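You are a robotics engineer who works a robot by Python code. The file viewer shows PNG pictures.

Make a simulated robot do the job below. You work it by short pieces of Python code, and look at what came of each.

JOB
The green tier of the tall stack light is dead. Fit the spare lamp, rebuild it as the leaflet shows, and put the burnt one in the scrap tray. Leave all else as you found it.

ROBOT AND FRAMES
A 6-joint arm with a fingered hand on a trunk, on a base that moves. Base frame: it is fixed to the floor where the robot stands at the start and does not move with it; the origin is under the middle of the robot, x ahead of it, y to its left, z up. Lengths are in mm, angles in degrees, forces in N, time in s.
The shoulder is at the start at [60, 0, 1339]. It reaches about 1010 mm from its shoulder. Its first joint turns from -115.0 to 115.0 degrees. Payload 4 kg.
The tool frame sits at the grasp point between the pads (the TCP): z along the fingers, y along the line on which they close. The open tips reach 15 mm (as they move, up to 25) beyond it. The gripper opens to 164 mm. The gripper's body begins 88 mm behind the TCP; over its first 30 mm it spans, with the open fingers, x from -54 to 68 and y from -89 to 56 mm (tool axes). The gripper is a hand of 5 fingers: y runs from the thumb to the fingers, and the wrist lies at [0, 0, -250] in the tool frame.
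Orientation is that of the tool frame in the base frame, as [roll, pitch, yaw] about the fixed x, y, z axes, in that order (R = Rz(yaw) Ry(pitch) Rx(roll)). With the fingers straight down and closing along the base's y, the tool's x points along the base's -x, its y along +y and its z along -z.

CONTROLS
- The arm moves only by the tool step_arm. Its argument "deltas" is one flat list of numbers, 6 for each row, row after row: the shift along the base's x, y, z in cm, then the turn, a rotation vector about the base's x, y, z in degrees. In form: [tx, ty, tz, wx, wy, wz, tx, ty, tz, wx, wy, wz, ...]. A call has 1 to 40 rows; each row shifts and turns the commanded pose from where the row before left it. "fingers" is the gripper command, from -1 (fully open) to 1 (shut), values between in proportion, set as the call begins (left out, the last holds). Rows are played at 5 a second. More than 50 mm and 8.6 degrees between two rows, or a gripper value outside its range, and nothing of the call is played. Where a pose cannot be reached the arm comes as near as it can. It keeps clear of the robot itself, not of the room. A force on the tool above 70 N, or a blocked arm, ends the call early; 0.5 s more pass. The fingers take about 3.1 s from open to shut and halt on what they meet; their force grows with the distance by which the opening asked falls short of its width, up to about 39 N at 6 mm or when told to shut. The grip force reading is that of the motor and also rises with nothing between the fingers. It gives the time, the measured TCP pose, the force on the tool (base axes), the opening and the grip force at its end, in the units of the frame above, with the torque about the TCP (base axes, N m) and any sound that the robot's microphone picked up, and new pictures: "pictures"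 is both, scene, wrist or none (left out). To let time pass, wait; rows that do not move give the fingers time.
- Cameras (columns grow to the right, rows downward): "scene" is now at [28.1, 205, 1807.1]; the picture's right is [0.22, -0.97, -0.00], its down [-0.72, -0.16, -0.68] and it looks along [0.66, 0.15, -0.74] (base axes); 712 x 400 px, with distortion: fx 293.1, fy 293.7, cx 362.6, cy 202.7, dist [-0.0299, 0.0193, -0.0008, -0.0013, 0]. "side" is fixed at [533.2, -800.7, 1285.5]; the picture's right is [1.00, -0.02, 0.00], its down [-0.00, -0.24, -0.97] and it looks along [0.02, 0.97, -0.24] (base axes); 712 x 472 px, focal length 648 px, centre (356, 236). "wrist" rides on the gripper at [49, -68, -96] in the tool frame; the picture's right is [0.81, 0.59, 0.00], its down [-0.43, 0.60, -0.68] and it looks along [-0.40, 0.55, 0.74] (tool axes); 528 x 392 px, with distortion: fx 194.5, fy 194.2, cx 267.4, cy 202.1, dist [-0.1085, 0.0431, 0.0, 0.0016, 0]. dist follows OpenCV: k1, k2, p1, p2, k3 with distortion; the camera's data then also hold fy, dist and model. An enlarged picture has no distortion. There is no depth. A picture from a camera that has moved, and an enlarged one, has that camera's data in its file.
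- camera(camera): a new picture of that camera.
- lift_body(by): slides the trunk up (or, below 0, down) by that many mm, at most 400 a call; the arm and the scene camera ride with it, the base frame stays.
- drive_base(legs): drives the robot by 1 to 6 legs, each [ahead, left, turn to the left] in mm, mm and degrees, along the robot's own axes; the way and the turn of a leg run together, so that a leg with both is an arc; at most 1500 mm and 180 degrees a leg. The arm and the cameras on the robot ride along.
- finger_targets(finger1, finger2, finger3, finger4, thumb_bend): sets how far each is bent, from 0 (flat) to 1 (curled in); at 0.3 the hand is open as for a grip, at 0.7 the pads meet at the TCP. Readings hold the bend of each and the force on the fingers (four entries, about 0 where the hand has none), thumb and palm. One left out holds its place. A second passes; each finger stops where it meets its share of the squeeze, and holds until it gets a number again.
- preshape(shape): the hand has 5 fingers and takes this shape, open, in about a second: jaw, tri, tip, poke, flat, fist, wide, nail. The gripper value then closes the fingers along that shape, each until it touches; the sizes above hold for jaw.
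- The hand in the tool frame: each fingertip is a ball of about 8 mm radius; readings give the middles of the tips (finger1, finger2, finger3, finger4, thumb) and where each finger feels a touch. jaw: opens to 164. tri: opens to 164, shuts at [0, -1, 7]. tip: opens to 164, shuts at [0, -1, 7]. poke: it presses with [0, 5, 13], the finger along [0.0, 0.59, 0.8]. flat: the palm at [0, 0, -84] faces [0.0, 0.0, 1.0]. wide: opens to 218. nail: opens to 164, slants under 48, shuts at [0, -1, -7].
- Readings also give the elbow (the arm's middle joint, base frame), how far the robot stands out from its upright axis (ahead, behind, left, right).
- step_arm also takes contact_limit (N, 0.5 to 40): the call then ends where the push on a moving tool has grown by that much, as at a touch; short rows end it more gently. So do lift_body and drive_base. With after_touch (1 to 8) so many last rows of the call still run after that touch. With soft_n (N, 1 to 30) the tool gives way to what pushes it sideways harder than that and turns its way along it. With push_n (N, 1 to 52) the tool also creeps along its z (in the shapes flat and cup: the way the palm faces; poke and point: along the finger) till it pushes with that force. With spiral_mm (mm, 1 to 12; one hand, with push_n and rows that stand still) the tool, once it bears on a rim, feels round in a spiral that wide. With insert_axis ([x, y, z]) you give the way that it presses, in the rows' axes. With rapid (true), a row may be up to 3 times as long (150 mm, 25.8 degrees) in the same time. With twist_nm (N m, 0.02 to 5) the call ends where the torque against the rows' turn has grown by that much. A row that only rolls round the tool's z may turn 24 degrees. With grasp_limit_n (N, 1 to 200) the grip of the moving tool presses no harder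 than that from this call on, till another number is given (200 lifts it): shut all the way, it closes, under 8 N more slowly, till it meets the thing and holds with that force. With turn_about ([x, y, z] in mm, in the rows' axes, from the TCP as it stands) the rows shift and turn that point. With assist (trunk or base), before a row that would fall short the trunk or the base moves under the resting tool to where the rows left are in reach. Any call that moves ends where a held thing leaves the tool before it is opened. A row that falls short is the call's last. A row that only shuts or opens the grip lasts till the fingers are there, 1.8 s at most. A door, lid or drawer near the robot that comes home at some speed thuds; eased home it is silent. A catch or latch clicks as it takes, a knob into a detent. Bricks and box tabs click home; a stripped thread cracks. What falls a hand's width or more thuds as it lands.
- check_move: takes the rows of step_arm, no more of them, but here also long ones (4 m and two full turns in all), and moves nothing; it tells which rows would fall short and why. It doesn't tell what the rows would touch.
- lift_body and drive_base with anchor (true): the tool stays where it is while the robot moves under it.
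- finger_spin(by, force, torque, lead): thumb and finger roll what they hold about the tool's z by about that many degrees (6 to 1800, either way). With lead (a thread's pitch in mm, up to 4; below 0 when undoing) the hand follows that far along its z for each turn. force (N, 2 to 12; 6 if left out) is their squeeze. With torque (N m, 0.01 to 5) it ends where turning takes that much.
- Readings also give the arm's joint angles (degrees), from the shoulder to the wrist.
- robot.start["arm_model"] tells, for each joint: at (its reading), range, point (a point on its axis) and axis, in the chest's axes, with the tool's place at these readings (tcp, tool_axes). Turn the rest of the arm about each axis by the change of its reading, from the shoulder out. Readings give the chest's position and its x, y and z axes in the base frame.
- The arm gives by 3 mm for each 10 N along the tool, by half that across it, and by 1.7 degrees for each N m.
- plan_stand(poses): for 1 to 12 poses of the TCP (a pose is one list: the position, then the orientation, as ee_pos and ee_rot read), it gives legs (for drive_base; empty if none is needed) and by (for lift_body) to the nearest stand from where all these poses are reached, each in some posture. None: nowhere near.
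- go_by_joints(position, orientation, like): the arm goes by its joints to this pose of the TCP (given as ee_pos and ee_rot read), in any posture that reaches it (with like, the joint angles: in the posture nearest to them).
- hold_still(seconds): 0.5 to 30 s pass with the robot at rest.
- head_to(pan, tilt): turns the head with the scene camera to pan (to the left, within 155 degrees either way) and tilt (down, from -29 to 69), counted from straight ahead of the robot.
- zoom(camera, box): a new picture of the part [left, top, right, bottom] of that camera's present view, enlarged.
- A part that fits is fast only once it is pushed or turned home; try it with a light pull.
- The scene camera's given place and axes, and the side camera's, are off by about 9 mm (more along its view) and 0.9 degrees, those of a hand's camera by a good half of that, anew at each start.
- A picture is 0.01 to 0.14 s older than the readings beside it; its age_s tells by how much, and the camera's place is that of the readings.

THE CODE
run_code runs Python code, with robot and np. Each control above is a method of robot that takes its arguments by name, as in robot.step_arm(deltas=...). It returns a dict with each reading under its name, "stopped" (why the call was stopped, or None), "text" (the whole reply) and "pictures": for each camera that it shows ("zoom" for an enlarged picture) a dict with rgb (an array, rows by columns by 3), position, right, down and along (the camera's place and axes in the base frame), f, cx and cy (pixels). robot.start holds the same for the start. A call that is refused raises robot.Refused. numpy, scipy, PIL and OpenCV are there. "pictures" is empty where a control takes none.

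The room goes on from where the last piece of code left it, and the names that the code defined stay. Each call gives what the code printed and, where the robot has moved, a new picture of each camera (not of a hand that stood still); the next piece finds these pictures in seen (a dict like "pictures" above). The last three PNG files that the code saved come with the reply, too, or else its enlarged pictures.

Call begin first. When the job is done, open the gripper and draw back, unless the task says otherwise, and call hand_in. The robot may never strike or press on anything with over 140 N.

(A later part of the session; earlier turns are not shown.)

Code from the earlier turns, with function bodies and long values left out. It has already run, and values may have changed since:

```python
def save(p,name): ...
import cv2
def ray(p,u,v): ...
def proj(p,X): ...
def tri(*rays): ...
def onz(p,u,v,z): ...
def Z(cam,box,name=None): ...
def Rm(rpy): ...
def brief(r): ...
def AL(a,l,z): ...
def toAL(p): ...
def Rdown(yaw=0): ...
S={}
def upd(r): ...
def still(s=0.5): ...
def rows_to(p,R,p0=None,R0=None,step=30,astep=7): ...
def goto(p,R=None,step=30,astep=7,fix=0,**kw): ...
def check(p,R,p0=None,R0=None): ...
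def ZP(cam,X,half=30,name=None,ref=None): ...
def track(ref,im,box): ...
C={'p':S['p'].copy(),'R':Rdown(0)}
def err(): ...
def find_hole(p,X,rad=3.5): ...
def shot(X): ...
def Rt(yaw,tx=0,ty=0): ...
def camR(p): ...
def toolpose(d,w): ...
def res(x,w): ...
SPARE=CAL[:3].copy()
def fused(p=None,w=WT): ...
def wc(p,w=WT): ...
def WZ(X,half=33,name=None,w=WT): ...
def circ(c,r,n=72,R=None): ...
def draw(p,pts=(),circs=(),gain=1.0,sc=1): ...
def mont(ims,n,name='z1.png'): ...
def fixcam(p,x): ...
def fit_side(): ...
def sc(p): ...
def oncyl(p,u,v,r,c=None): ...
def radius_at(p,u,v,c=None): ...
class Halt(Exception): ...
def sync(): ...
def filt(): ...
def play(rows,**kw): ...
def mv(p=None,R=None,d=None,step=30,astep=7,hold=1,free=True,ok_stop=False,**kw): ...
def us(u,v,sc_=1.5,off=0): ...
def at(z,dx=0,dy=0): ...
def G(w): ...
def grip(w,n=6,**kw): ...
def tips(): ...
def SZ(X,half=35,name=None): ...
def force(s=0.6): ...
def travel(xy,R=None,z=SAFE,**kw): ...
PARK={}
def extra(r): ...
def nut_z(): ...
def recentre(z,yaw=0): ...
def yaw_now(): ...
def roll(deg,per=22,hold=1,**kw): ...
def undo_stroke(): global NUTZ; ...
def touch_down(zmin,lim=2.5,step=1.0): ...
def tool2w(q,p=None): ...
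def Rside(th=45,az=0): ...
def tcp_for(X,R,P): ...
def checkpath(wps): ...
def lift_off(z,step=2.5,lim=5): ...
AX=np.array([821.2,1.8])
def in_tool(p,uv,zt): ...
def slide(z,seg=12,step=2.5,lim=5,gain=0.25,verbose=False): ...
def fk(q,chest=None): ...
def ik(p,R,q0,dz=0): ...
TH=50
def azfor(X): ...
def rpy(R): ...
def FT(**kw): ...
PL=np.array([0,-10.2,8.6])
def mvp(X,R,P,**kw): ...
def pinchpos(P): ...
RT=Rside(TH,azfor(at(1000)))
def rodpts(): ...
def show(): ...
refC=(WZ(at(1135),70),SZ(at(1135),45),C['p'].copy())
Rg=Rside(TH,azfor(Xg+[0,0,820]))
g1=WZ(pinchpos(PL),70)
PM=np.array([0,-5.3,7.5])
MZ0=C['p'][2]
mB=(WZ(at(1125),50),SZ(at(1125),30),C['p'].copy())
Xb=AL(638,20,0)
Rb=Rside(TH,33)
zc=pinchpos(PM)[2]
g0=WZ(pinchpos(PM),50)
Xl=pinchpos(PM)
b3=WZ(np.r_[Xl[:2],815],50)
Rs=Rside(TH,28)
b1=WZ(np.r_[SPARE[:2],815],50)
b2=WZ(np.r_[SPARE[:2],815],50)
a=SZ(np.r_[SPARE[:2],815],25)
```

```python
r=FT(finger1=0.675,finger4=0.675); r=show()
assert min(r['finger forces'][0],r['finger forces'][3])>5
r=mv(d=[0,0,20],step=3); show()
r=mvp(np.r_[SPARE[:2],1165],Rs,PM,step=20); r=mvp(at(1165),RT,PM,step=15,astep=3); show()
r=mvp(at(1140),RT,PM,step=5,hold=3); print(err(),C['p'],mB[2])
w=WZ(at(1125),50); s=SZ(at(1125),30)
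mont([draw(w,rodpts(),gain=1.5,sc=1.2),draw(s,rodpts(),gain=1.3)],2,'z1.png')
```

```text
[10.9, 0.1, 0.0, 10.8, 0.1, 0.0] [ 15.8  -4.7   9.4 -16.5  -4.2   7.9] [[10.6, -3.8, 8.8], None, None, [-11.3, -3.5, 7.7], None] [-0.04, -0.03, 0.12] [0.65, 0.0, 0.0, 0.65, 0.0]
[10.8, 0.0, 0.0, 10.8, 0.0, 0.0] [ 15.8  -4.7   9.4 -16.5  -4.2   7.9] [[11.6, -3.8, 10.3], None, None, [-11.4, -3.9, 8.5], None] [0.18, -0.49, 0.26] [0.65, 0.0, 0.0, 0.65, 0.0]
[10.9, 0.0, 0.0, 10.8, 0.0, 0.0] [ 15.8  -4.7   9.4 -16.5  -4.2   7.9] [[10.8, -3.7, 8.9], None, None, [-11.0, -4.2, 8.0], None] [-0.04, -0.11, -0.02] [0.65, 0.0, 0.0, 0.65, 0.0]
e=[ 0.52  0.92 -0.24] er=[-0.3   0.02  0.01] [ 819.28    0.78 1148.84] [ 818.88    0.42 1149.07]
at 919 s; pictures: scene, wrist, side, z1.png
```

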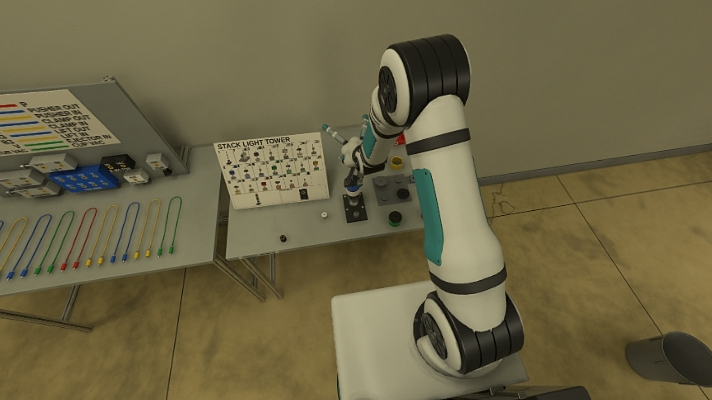

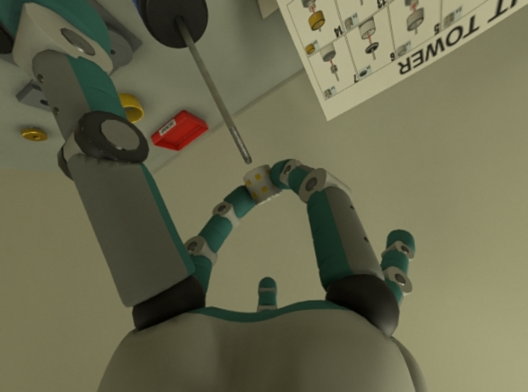

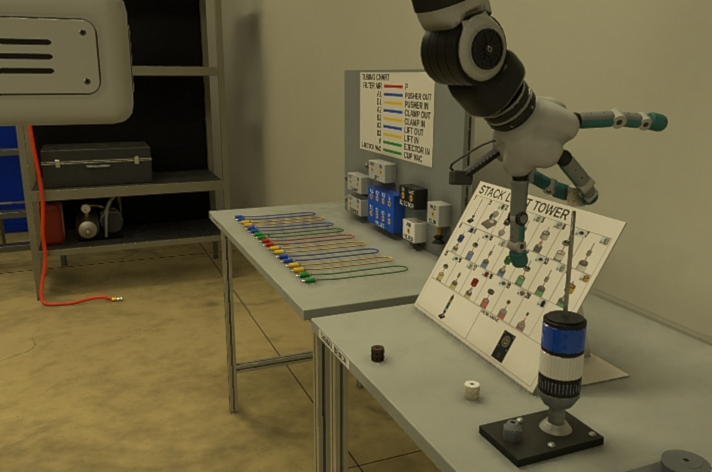

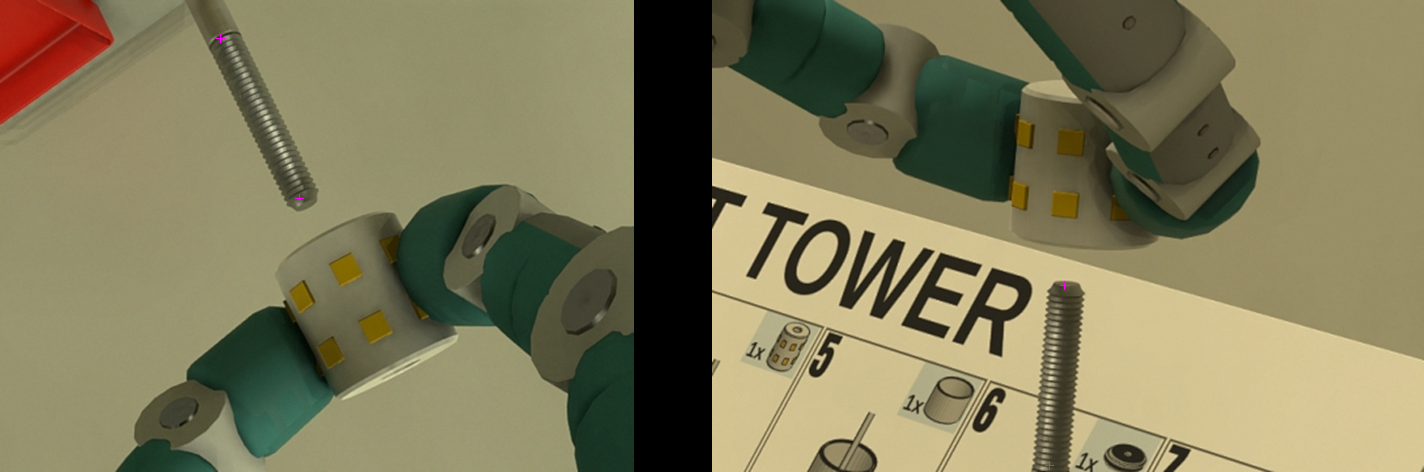

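```python
def vplane(p,uvs):
    """vertical plane through camera that bisects two silhouette points: returns (n,o)"""
    ds=[ray(p,*q)[1][:2] for q in uvs]; d=sum(x/np.linalg.norm(x) for x in ds); d/=np.linalg.norm(d)
    return np.array([d[1],-d[0]]),np.array(p['position'][:2])
def axis_xy(planes):
    A_=np.array([n for n,o in planes]); b_=np.array([n@o for n,o in planes]); return np.linalg.lstsq(A_,b_,rcond=None)[0]
rod=axis_xy([vplane(w,[us(304,200,1.2)]),vplane(s,[(1065-712,287)])])
lam=axis_xy([vplane(w,[us(278,272,1.2),us(400,218,1.2)]),vplane(s,[(1009-712,230),(1158-712,238)])])
print(rod,lam,lam-rod,vplane(w,[us(304,200,1.2)])[0],vplane(s,[(353,287)])[0])
r=mv(d=np.r_[rod-lam,-3.5],hold=3,free=False)
w=WZ(at(1122),33); s=SZ(at(1122),22)
def cyl_overlay(p,xy,z0,z1,rad,im,sc_=1,col=(0,255,255)):
    d=xy-p['position'][:2]; D=np.linalg.norm(d); d/=D; n=np.array([d[1],-d[0]])
    for sg in (-1,1):
        q=xy+rad*(sg*n*np.sqrt(1-(rad/D)**2)-d*rad/D)
        for z in np.linspace(z0,z1,9):
            u,v=(proj(p,np.r_[q,z])+.5)*sc_-.5; cv2.circle(im,(int(round(u)),int(round(v))),1,col,-1)
    return im
def align_view(w,s,rad,z0,z1,xy=None,gain=1.5):
    xy=AX if xy is None else xy
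    i1=draw(w,gain=gain,sc=1.3); i2=draw(s,gain=gain*0.9)
    for p,im,k in ((w,i1,1.3),(s,i2,1)):
        cyl_overlay(p,xy,1090,1116,3,im,k,(255,0,255)); cyl_overlay(p,xy,z0,z1,rad,im,k)
    mont([i1,i2],2)
align_view(w,s,11,1120,1144,rod)
```

```text
[821.62   2.36] [824.67   4.63] [3.05 2.27] [ 0.13 -0.99] [ 0.94 -0.34]
at 920 s; pictures: scene, wrist, side, z1.png
```

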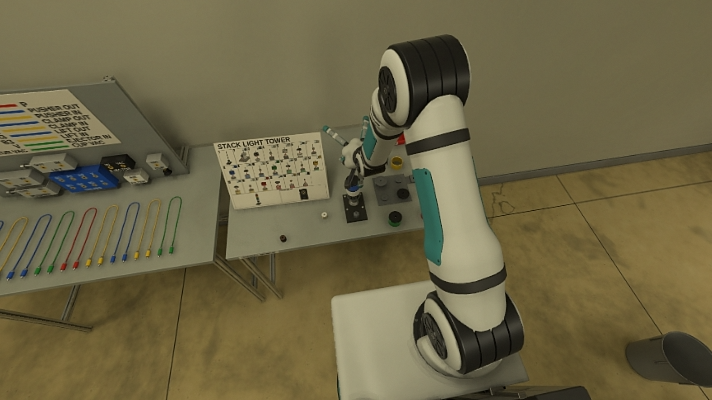

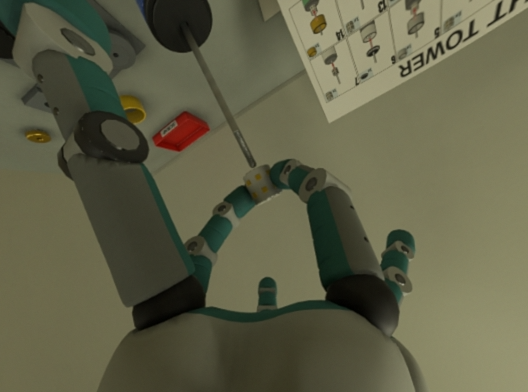

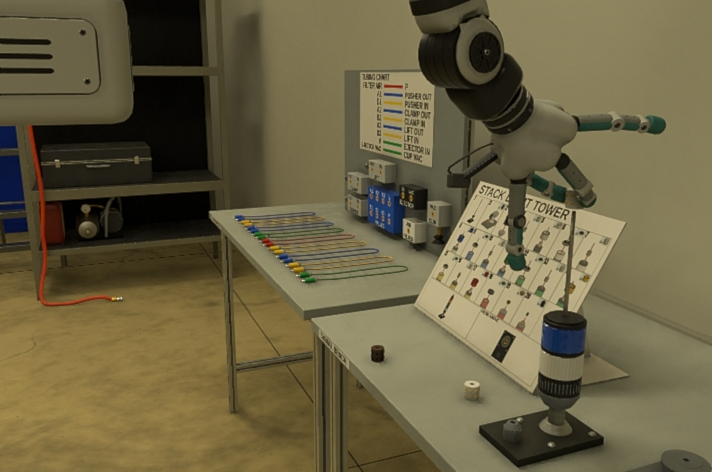

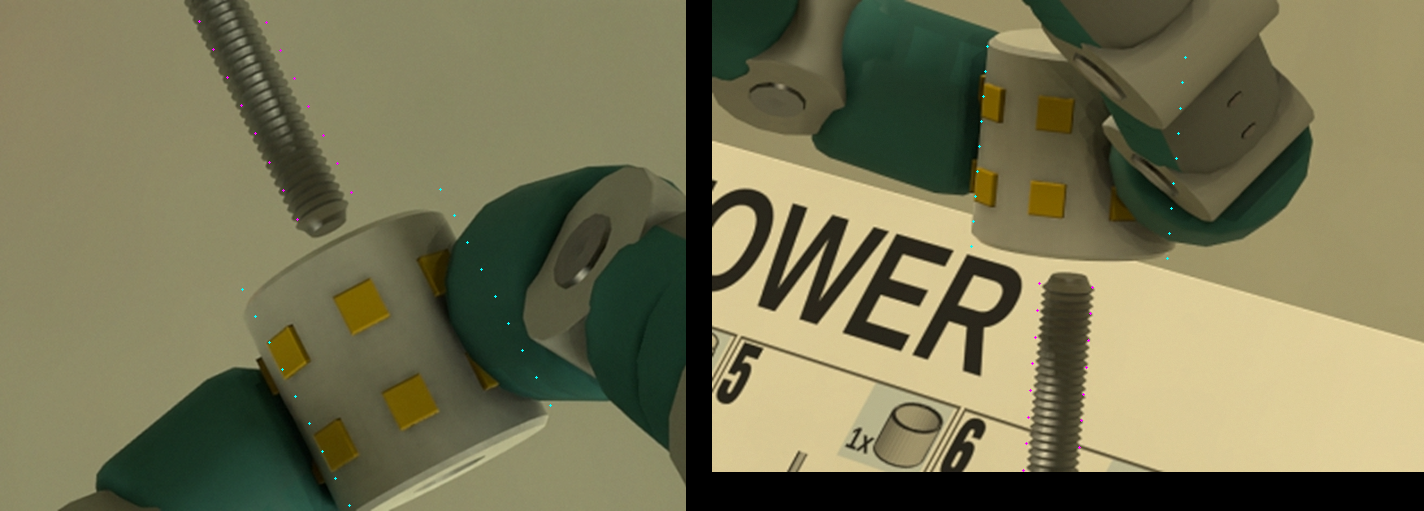

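```python
z=C['p'][2]
ok=slide(z-24,seg=6,step=1,lim=3,verbose=True); print(ok,brief(S['r']))
if ok:
    ok=slide(MZ0+10,seg=14,step=2,lim=4,verbose=True); print(ok,brief(S['r']))
w=WZ(pinchpos(PM),50); s=SZ(pinchpos(PM),30)
mont([draw(w,gain=1.5,sc=1.2),draw(s,gain=1.3)],2,'z1.png')
```

```text
[ 816.23   -1.49 1145.34] [ 0.08  0.03 -0.4 ]
[ 816.23   -1.49 1139.34] [-0.42  0.35  0.02]
[ 816.23   -1.49 1133.34] [ 0.47 -0.23 -0.25]
[ 816.23   -1.49 1127.34] [0.09 0.04 0.12]
True t=928.5 pos=[ 816.3   -1.7 1121. ] rot=[130.2   0.3 120.4] F=[ 0.5  0.8 -0.6] T=[0.   0.   0.01] w=102.8 ff=11.0 fF=[10.8, 0.1, 0.0, 10.8, 0.1, 0.0] stop=None
[ 816.23   -1.49 1121.34] [ 0.32  0.56 -0.21]
[ 816.23   -1.49 1107.34] [ 0.72  1.42 -0.06]
[ 816.41   -1.13 1093.34] [0.12 1.63 0.02]
[ 816.41   -0.73 1079.34] [ 0.77 -1.1   0.08]
[ 816.6    -1.   1065.34] [ 0.71  0.37 -0.2 ]
[ 816.78   -1.   1051.34] [-0.34  0.23 -0.77]
[ 816.78   -1.   1037.34] [-0.2   0.    0.24]
[ 816.78   -1.   1023.34] [0.47 0.33 0.01]
True t=948.5 pos=[ 817.2   -1.7 1008.8] rot=[130.2   0.3 120.4] F=[-0.4 -0.2 -0.2] T=[0.   0.05 0.01] w=102.6 ff=11.1 fF=[10.9, 0.0, 0.0, 10.5, 0.1, 0.1] stop=None
at 948 s; pictures: scene, wrist, side, z1.png
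```

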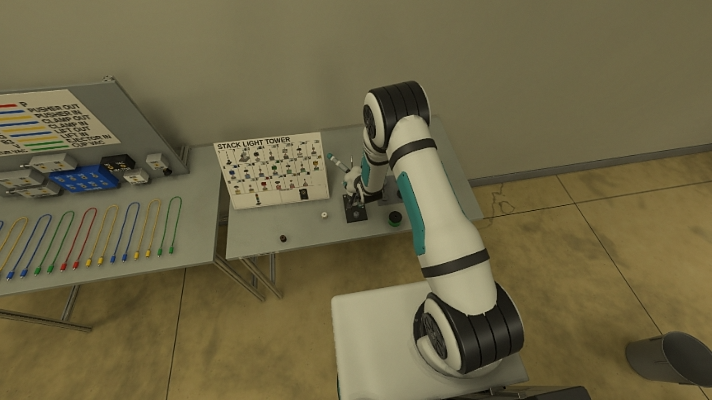

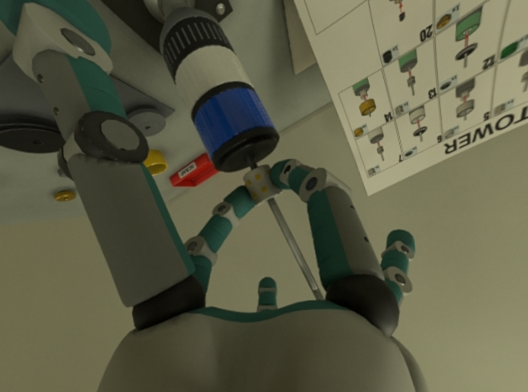

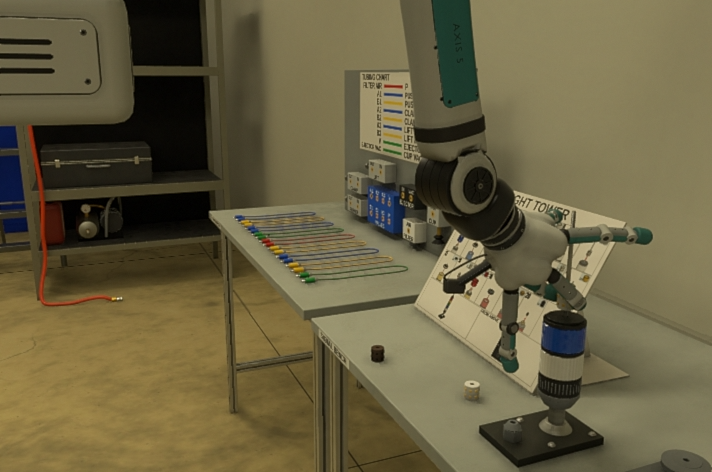

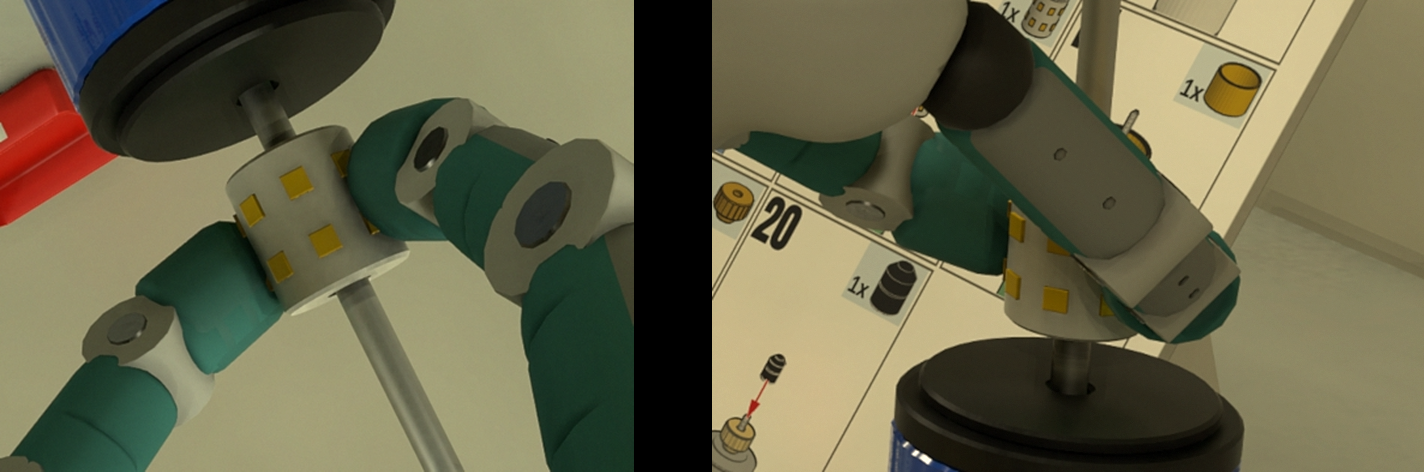

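```python
r=touch_down(MZ0-8,3.0); print(pinchpos(PM),force())
r=FT(finger1=0.57,finger4=0.57); show()
r=mvp(at(1040),RT,PM,step=4,contact_limit=4); s_spare=SZ(at(988),30)
r=mvp(at(1170),RT,PM,step=10); r=FT(finger1=0.49,finger4=0.49)
Xg=PARK['green']
r=mvp(np.r_[Xg[:2],1170],Rg,PL); r=mvp(np.r_[Xg[:2],870],Rg,PL,step=20,hold=2)
b3=WZ(np.r_[Xg[:2],825],60)
r=mvp(np.r_[Xg[:2],821],Rg,PL,step=3,hold=2,contact_limit=3); print(err())
g2=WZ(pinchpos(PL),70)
mont([draw(s_spare,gain=1.4),draw(b3,[np.r_[Xg[:2],841.5]],[(np.r_[Xg[:2],841.5],24.5)],gain=1.8),draw(g1,gain=1.5),draw(g2,gain=1.5)],2)
```

```text
>> ["stopped in row 17: the force on the tool changed by as much as was asked; the commanded pose now lies on the row's line, as far along as the tool got"]
touch: t=952.4 pos=[818.   -1.5 997.1] rot=[130.2   0.3 120.4] F=[ 0.4 -0.3  1.8] T=[-0.01  0.02  0.  ] w=103.5 ff=11.0 fF=[10.9, 0.1, 0.0, 11.1, 0.0, 0.0] stop=stopped in row 17: the force on the tool changed by as much as was asked; th
[818.8    0.17 988.22] [ 0.1  -0.58  1.89]
[0.0, 0.0, 0.0, 0.0, 0.1, 0.0] [ 34.8 -10.8   7.5 -35.  -10.8   7.1] None [0.01, -0.05, -0.36] [0.56, 0.0, 0.0, 0.56, 0.0]
e=[-0.58  0.49 -1.69] er=[-0.04  0.16  0.15]
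at 972 s; pictures: scene, wrist, side, z1.png
```

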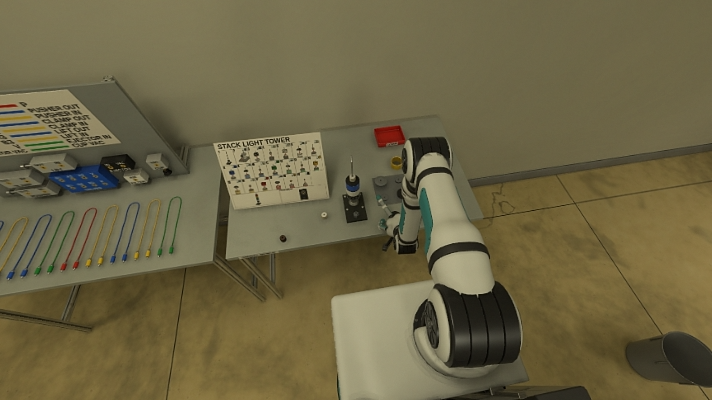

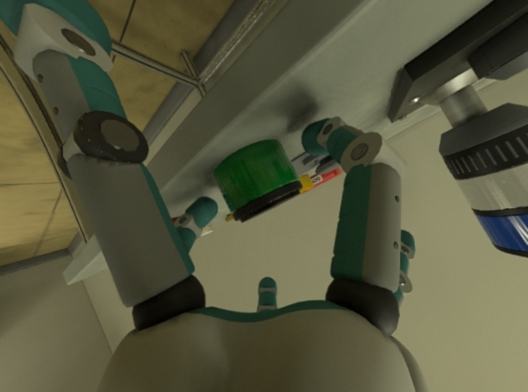

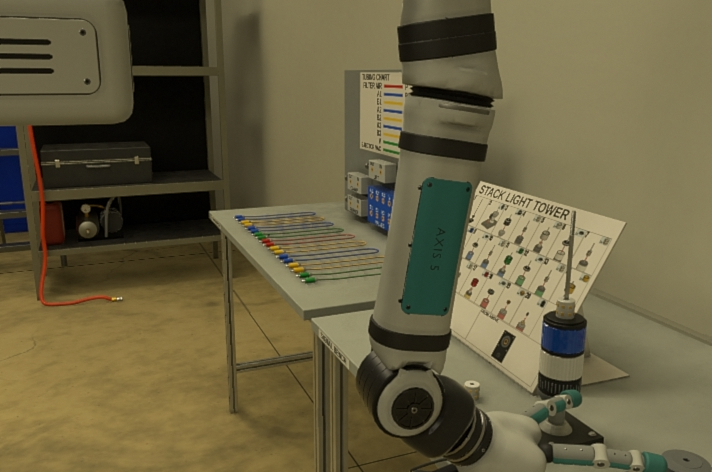

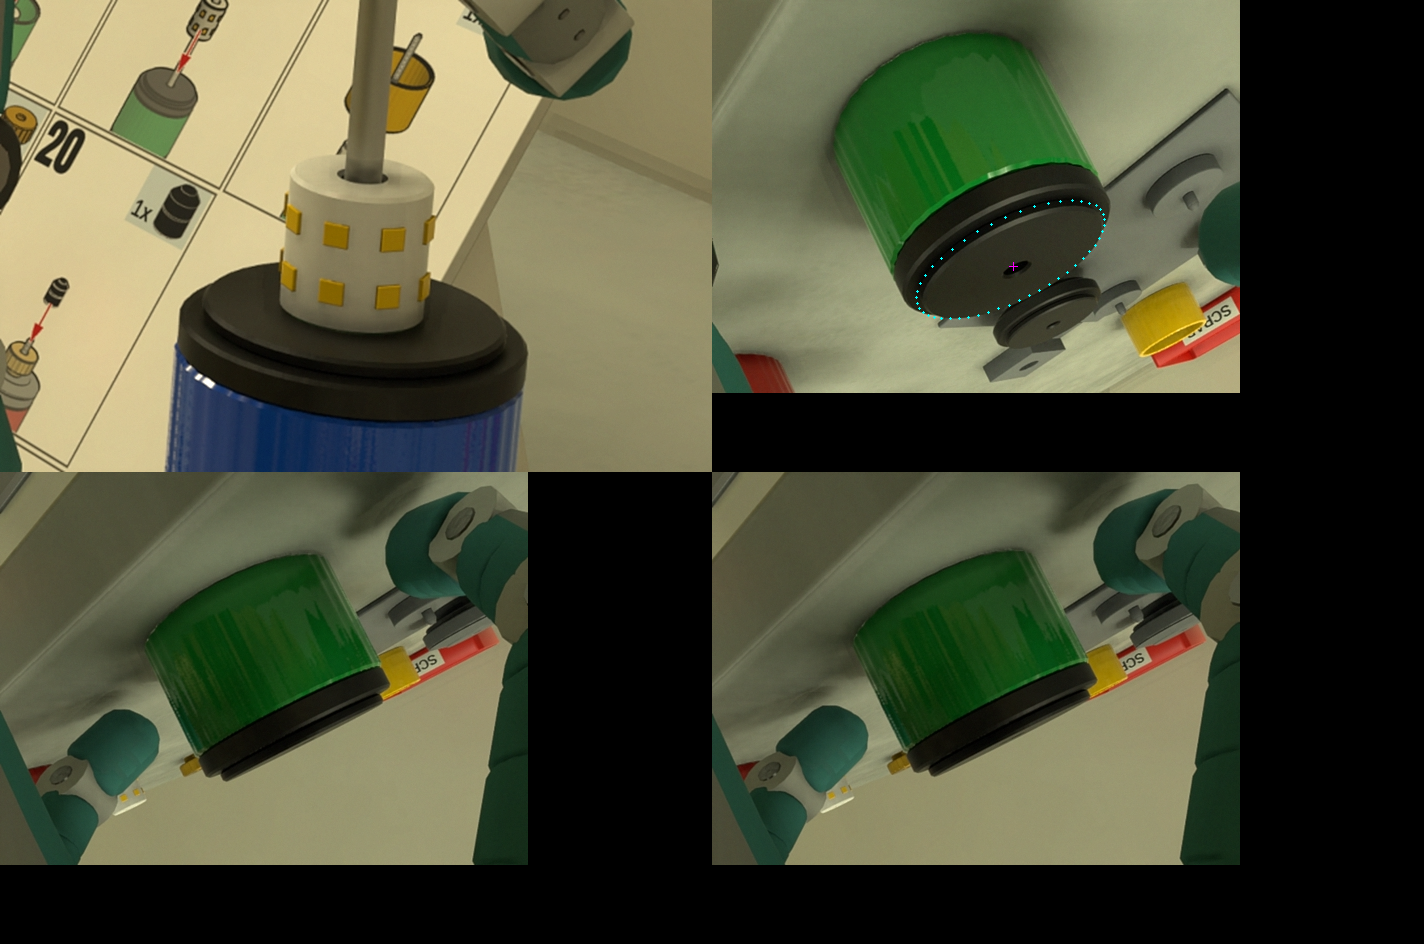

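```python
r=FT(finger1=0.51,finger4=0.51); r=FT(finger1=0.595,finger4=0.595); r=show()
assert min(r['finger forces'][0],r['finger forces'][3])>7
r=mv(d=[0,0,20],step=3); r=show()
assert min(r['finger forces'][0],r['finger forces'][3])>7
r=mvp(np.r_[Xg[:2],1165],Rg,PL,step=15); r=mvp(at(1165),RT,PL,step=10,astep=3); show()
r=mvp(at(1146),RT,PL,step=4,hold=3); print(err(),C['p'],refC[2])
w=WZ(at(1135),60); s=SZ(at(1135),32)
align_view(w,s,28,1125,1160)
```

```text
[12.4, 0.1, 0.1, 12.3, 0.0, 0.1] [ 32.   -8.8   7.9 -32.4 -10.2   8. ] [[27.2, -9.1, 8.1], None, None, [-27.2, -10.0, 8.2], None] [-0.29, -0.07, -0.17] [0.57, 0.0, 0.0, 0.57, 0.0]
[12.4, 0.0, 0.1, 12.4, 0.1, 0.0] [ 32.   -8.8   7.9 -32.4 -10.2   8. ] [[28.1, -9.8, 8.1], None, None, [-27.0, -9.9, 7.7], None] [0.13, -0.24, -0.72] [0.57, 0.0, 0.0, 0.57, 0.0]
[12.4, 0.0, 0.1, 12.5, 0.1, 0.1] [ 32.   -8.8   7.9 -32.4 -10.2   8. ] [[26.4, -8.7, 7.9], None, None, [-27.7, -10.1, 7.4], None] [0.1, -0.08, -0.67] [0.57, 0.0, 0.0, 0.57, 0.0]
e=[ 0.02 -1.68 -0.97] er=[-0.11  0.03  0.01] [ 821.18    1.48 1159.17] [ 821.11    1.52 1165.61]
at 989 s; pictures: scene, wrist, side, z1.png
```

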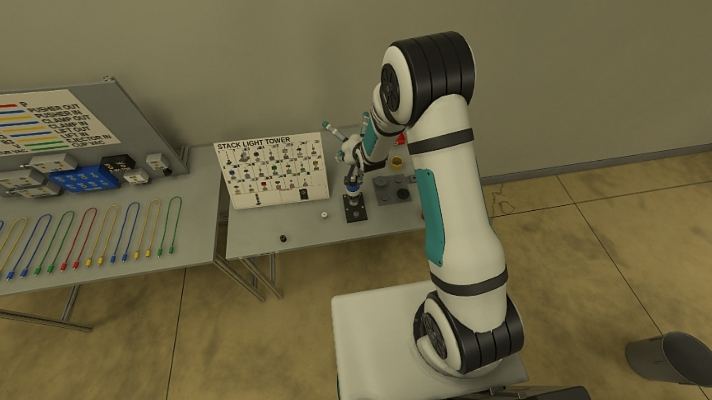

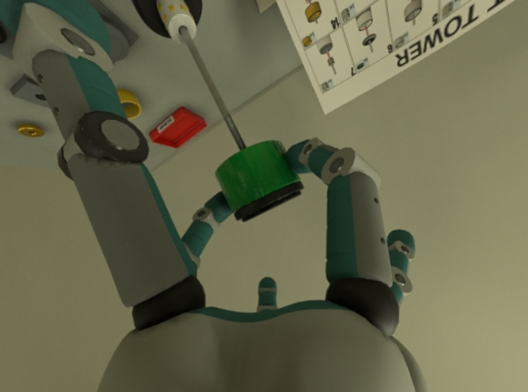

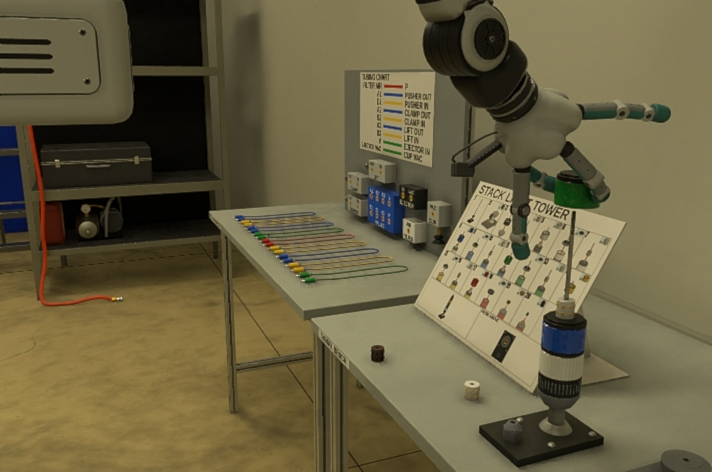

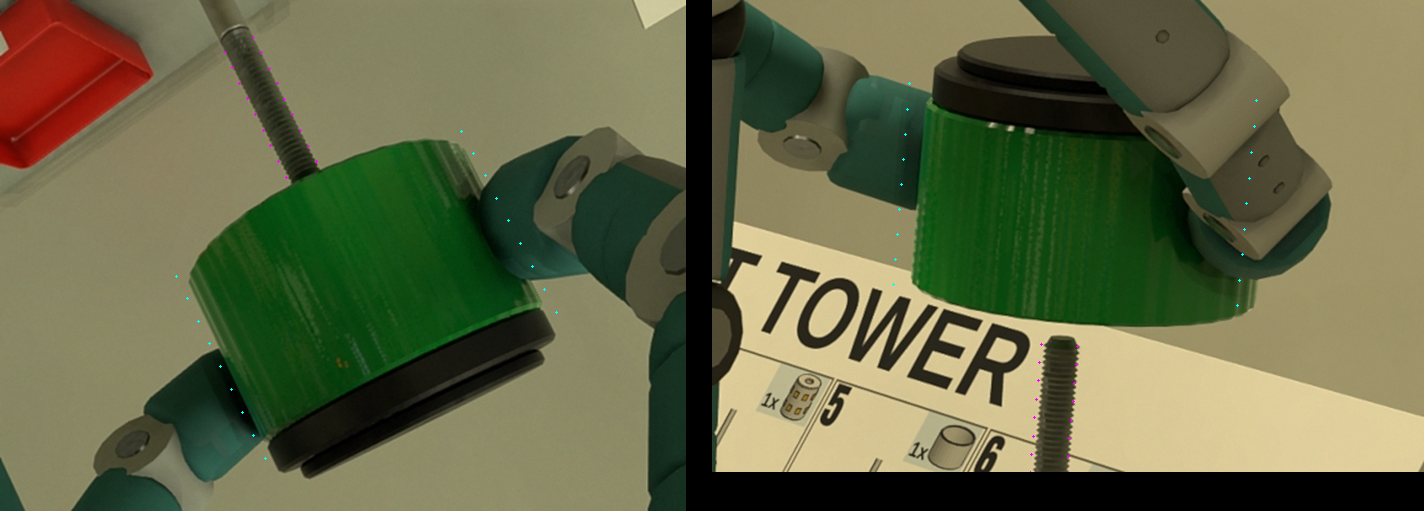

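```python
RT2=Rside(TH+1.5,azfor(at(1000)))
X=pinchpos(PL)+np.array([-3.7*0.99,-3.7*0.13,0]); r=mvp(X,RT2,PL,hold=2,free=False)
r=mvp(X-[0,0,31],RT2,PL,step=3,hold=3,free=False,contact_limit=3); print(err())
w=WZ(at(1112),60); s=SZ(at(1112),32)
align_view(w,s,28,1094,1130)
```

```text
e=[ 1.19 -0.62 -0.06] er=[-0.12 -0.19  0.08]
at 993 s; pictures: scene, wrist, side, z1.png
```

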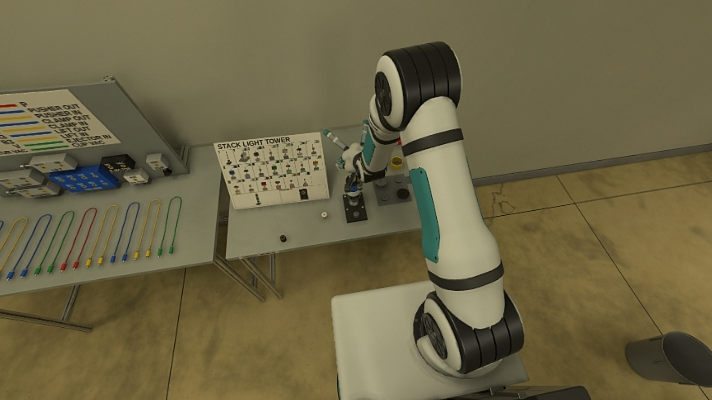

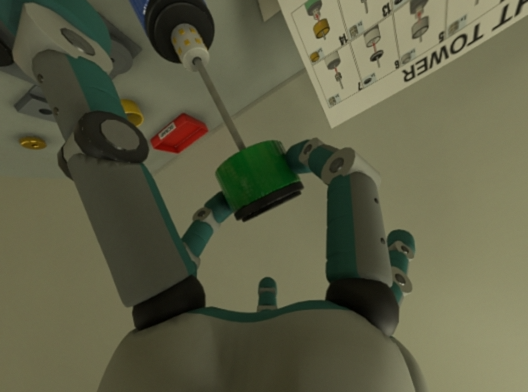

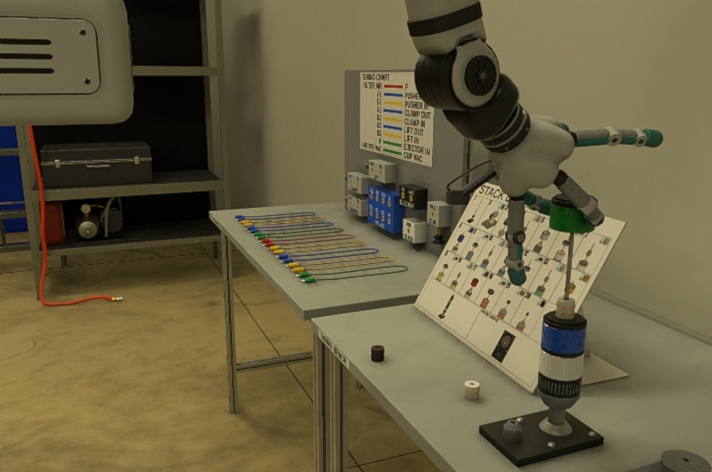

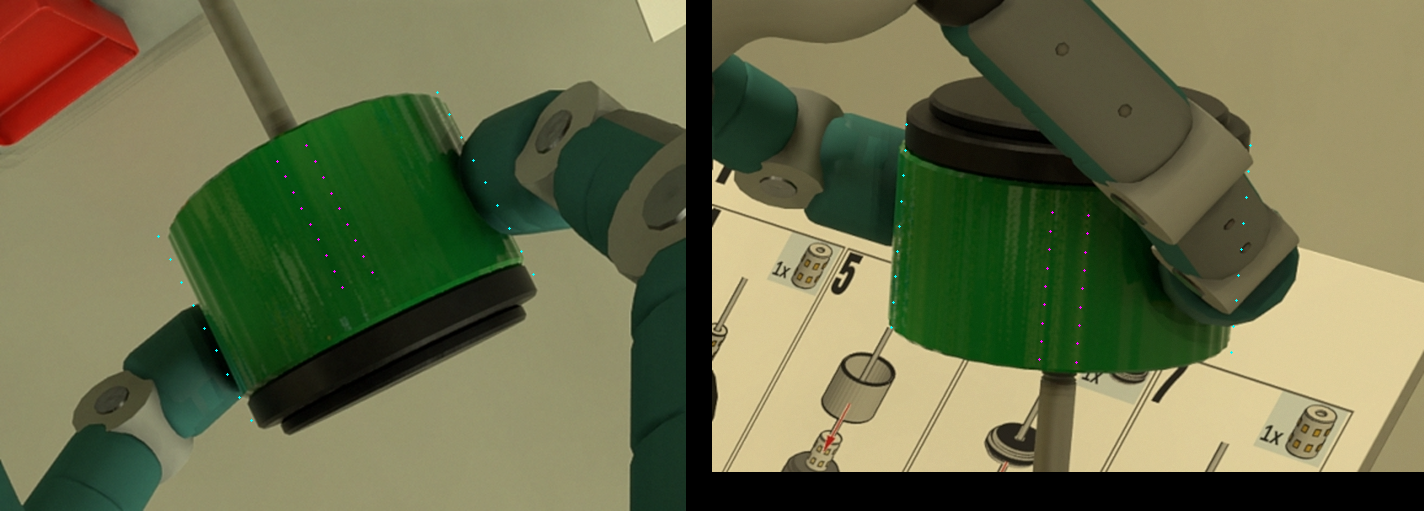

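```python
r=mv(d=[0,0,-9],step=1,hold=2,free=False,contact_limit=3); print(force())
w1=WZ(pinchpos(PL),60)
print('disc shift px',track(w['rgb'],w1['rgb'],(215,260,400,345)), 'lens shift',track(w['rgb'],w1['rgb'],(120,100,350,200)))
s=SZ(at(1108),32)
mont([draw(w1,gain=1.8,sc=1.2),draw(s,gain=1.5)],2)
```

```text
[-0.13 -0.36 -0.21]
disc shift px (array([ 39.61, -11.19], dtype=float32), 0.9678880572319031) lens shift (array([ -4.99, -10.09], dtype=float32), 0.9951637387275696)
at 996 s; pictures: scene, wrist, side, z1.png
```

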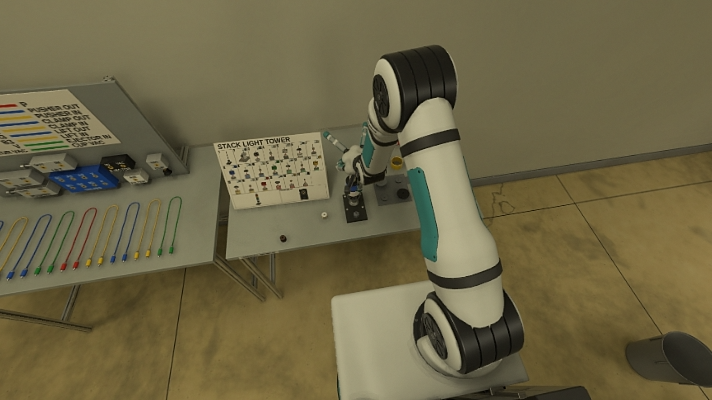

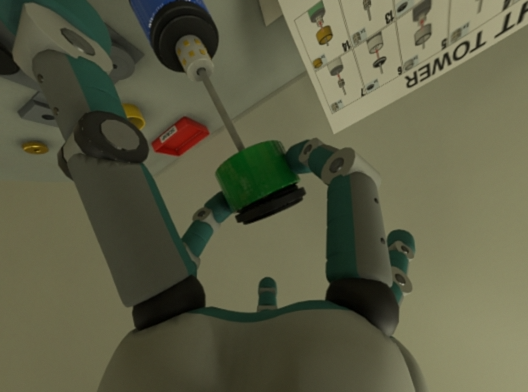

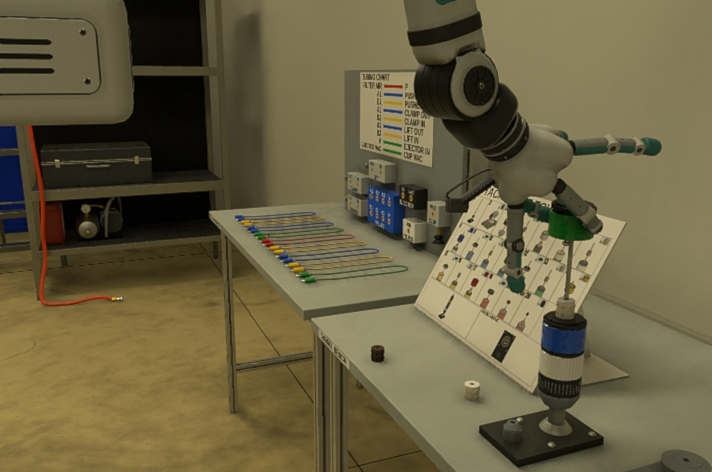

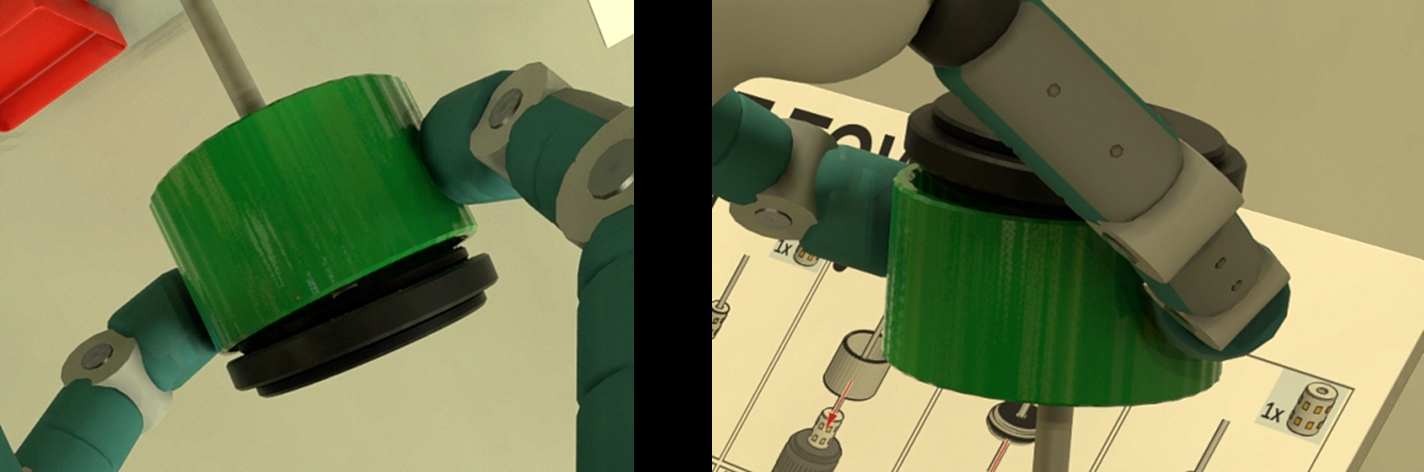

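```python
wl=w1; sl=s
r=mv(d=[0,0,3],step=0.5,hold=2,free=False); wa=WZ(pinchpos(PL)+[0,0,8],50); sa=SZ(at(1115),28)
r=mv(d=[0,0,4],step=0.5,hold=2,free=False); wb=WZ(pinchpos(PL)+[0,0,8],50); sb=SZ(at(1115),28)
mont([draw(wa,gain=1.8,sc=1.2),draw(sa,gain=1.5),draw(wb,gain=1.8,sc=1.2),draw(sb,gain=1.5)],2)
```

```text
at 1000 s; pictures: scene, wrist, side, z1.png
```

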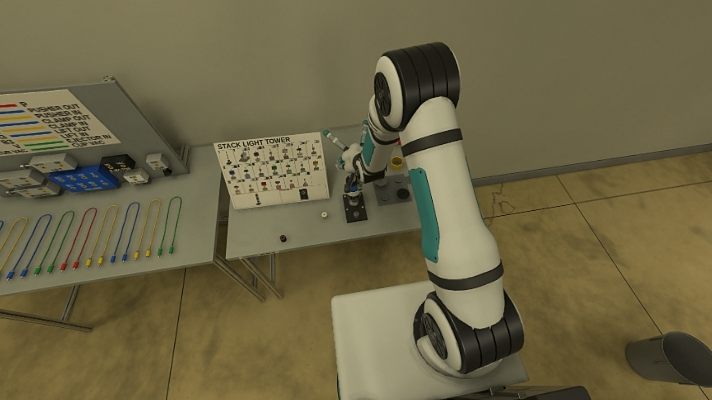

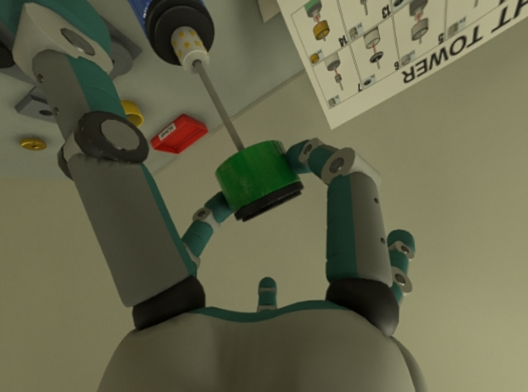

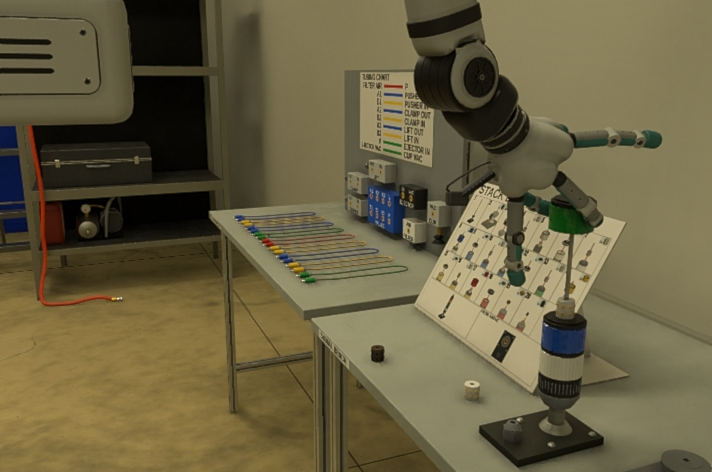

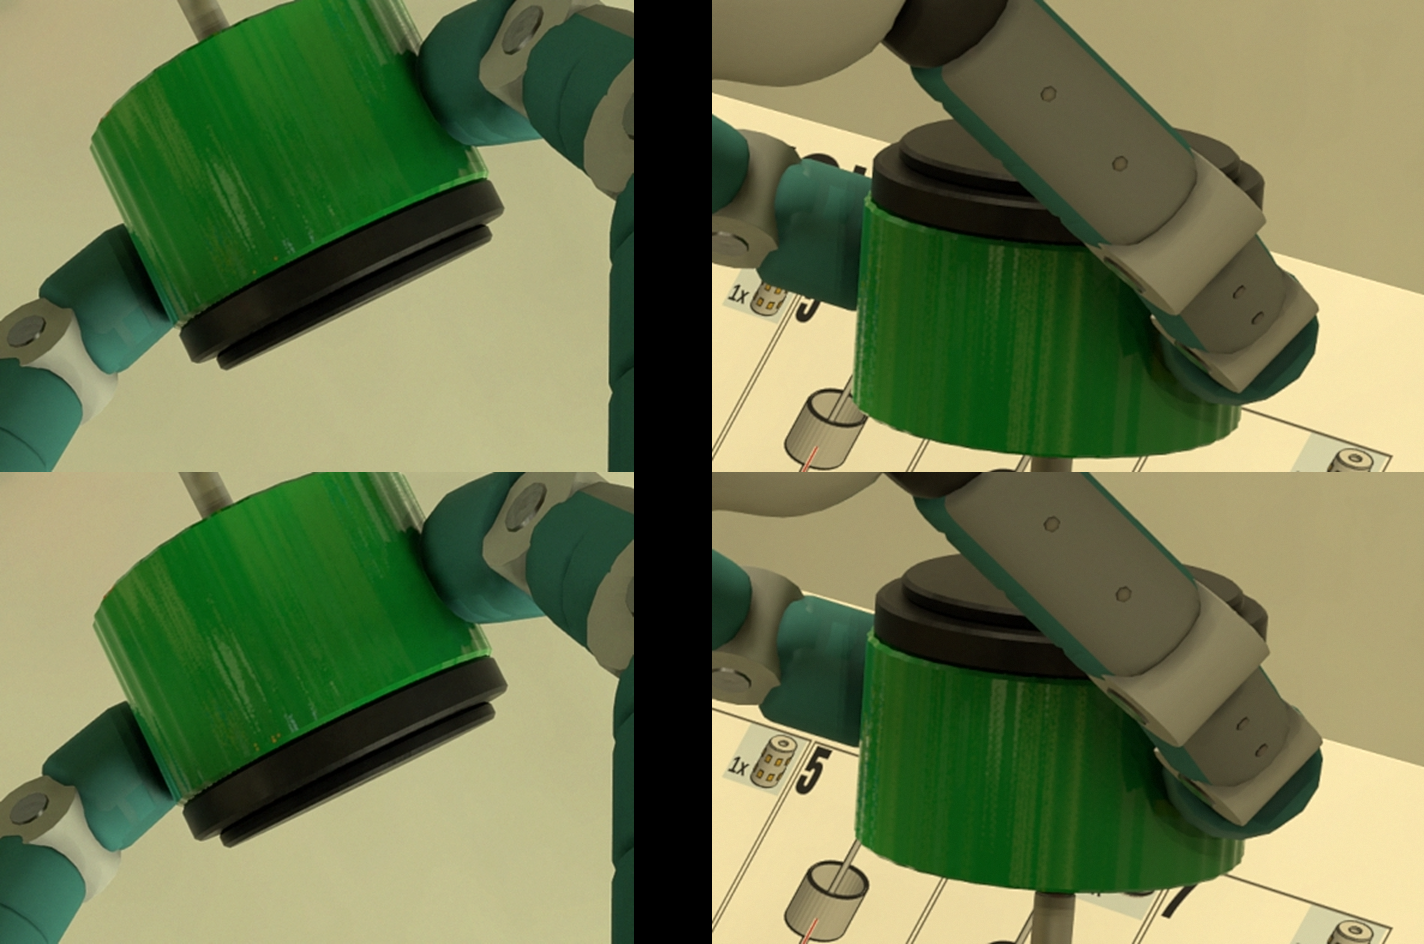

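```python
from scipy.ndimage import map_coordinates, gaussian_filter1d
def edge_prof(p,xy,rad,sg,z0,z1,span=3.0,n=15):
    xy=np.array(xy[:2]); d=xy-p['position'][:2]; D=np.linalg.norm(d); d/=D; nn=np.array([d[1],-d[0]])
    offs=np.arange(-span,span+1e-6,0.05); img=p['rgb'].astype(float); P=[]
    for z in np.linspace(z0,z1,n):
        q=xy+rad*(sg*nn*np.sqrt(1-(rad/D)**2)-d*rad/D)
        X=np.c_[q+offs[:,None]*nn,np.full(len(offs),z)]; uv=proj(p,X)
        P.append(np.stack([map_coordinates(img[...,c],[uv[:,1],uv[:,0]],order=1,mode='nearest') for c in range(3)],-1))
    return offs,np.mean(P,0),nn
def edge_off(p,xy,rad,sg,z0,z1,span=3.0):
    offs,P,nn=edge_prof(p,xy,rad,sg,z0,z1,span); g=np.linalg.norm(gaussian_filter1d(P,2.5,axis=0,order=1,mode='nearest'),axis=1)
    i=g.argmax(); return round(float(offs[i]),2),round(float(g[i]),1)
def centre_off(p,xy,rad,z0,z1,span=3.0,verbose=True,tag=''):
    l=edge_off(p,xy,rad,-1,z0,z1,span); r_=edge_off(p,xy,rad,1,z0,z1,span)
    d=np.array(xy[:2])-p['position'][:2]; d/=np.linalg.norm(d); nn=np.array([d[1],-d[0]])
    if verbose: print(tag,'L',l,'R',r_,'mid',round((l[0]+r_[0])/2,2),'dr',round((r_[0]-l[0])/2,2))
    return (l[0]+r_[0])/2,nn
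print(pinchpos(PL))
w=WZ(at(1100),80); s=SZ(at(1100),38)
zp=pinchpos(PL)[2]
for p,n in ((w,'wrist'),(s,'side')):
    for z0,z1 in ((1060,1068),(1068,1076),(1076,1084)): centre_off(p,AX,3,z0,z1,2.0,tag=f'{n} rod {z0}')
    centre_off(p,AX,28,zp-19,zp-15,tag=n+' lens')
    for dz in (10,11,12,13,14): centre_off(p,AX,28,zp+dz,zp+dz+1.5,tag=f'{n} disc {dz}')
align_view(w,s,28,zp+10,zp+16)
```

```text
[ 817.54    1.01 1112.83]
wrist rod 1060 L (0.2, 3.1) R (-0.05, 4.7) mid 0.08 dr -0.12
wrist rod 1068 L (0.25, 3.5) R (-0.05, 5.4) mid 0.1 dr -0.15
wrist rod 1076 L (0.25, 4.3) R (-0.05, 6.0) mid 0.1 dr -0.15
wrist lens L (1.2, 5.2) R (-1.65, 5.5) mid -0.22 dr -1.42
wrist disc 10 L (0.3, 4.5) R (-1.1, 2.4) mid -0.4 dr -0.7
wrist disc 11 L (-0.35, 3.3) R (-1.5, 4.9) mid -0.93 dr -0.57
wrist disc 12 L (0.5, 5.7) R (-1.2, 8.0) mid -0.35 dr -0.85
wrist disc 13 L (0.25, 8.0) R (-1.1, 10.2) mid -0.43 dr -0.68
wrist disc 14 L (0.15, 8.6) R (-1.05, 9.9) mid -0.45 dr -0.6
side rod 1060 L (0.35, 17.1) R (0.3, 15.1) mid 0.32 dr -0.02
side rod 1068 L (0.4, 5.3) R (0.3, 14.8) mid 0.35 dr -0.05
side rod 1076 L (0.4, 7.7) R (0.3, 14.4) mid 0.35 dr -0.05
side lens L (-1.55, 13.3) R (-1.5, 10.2) mid -1.52 dr 0.03
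side disc 10 L (-0.1, 4.1) R (-1.35, 6.3) mid -0.73 dr -0.62
side disc 11 L (-0.85, 7.4) R (-1.05, 2.8) mid -0.95 dr -0.1
side disc 12 L (-0.9, 7.3) R (-0.5, 6.0) mid -0.7 dr 0.2
side disc 13 L (-0.9, 4.6) R (-0.7, 3.8) mid -0.8 dr 0.1
side disc 14 L (-0.95, 10.2) R (-1.05, 9.8) mid -1.0 dr -0.05
at 1000 s; pictures: z1.png
```

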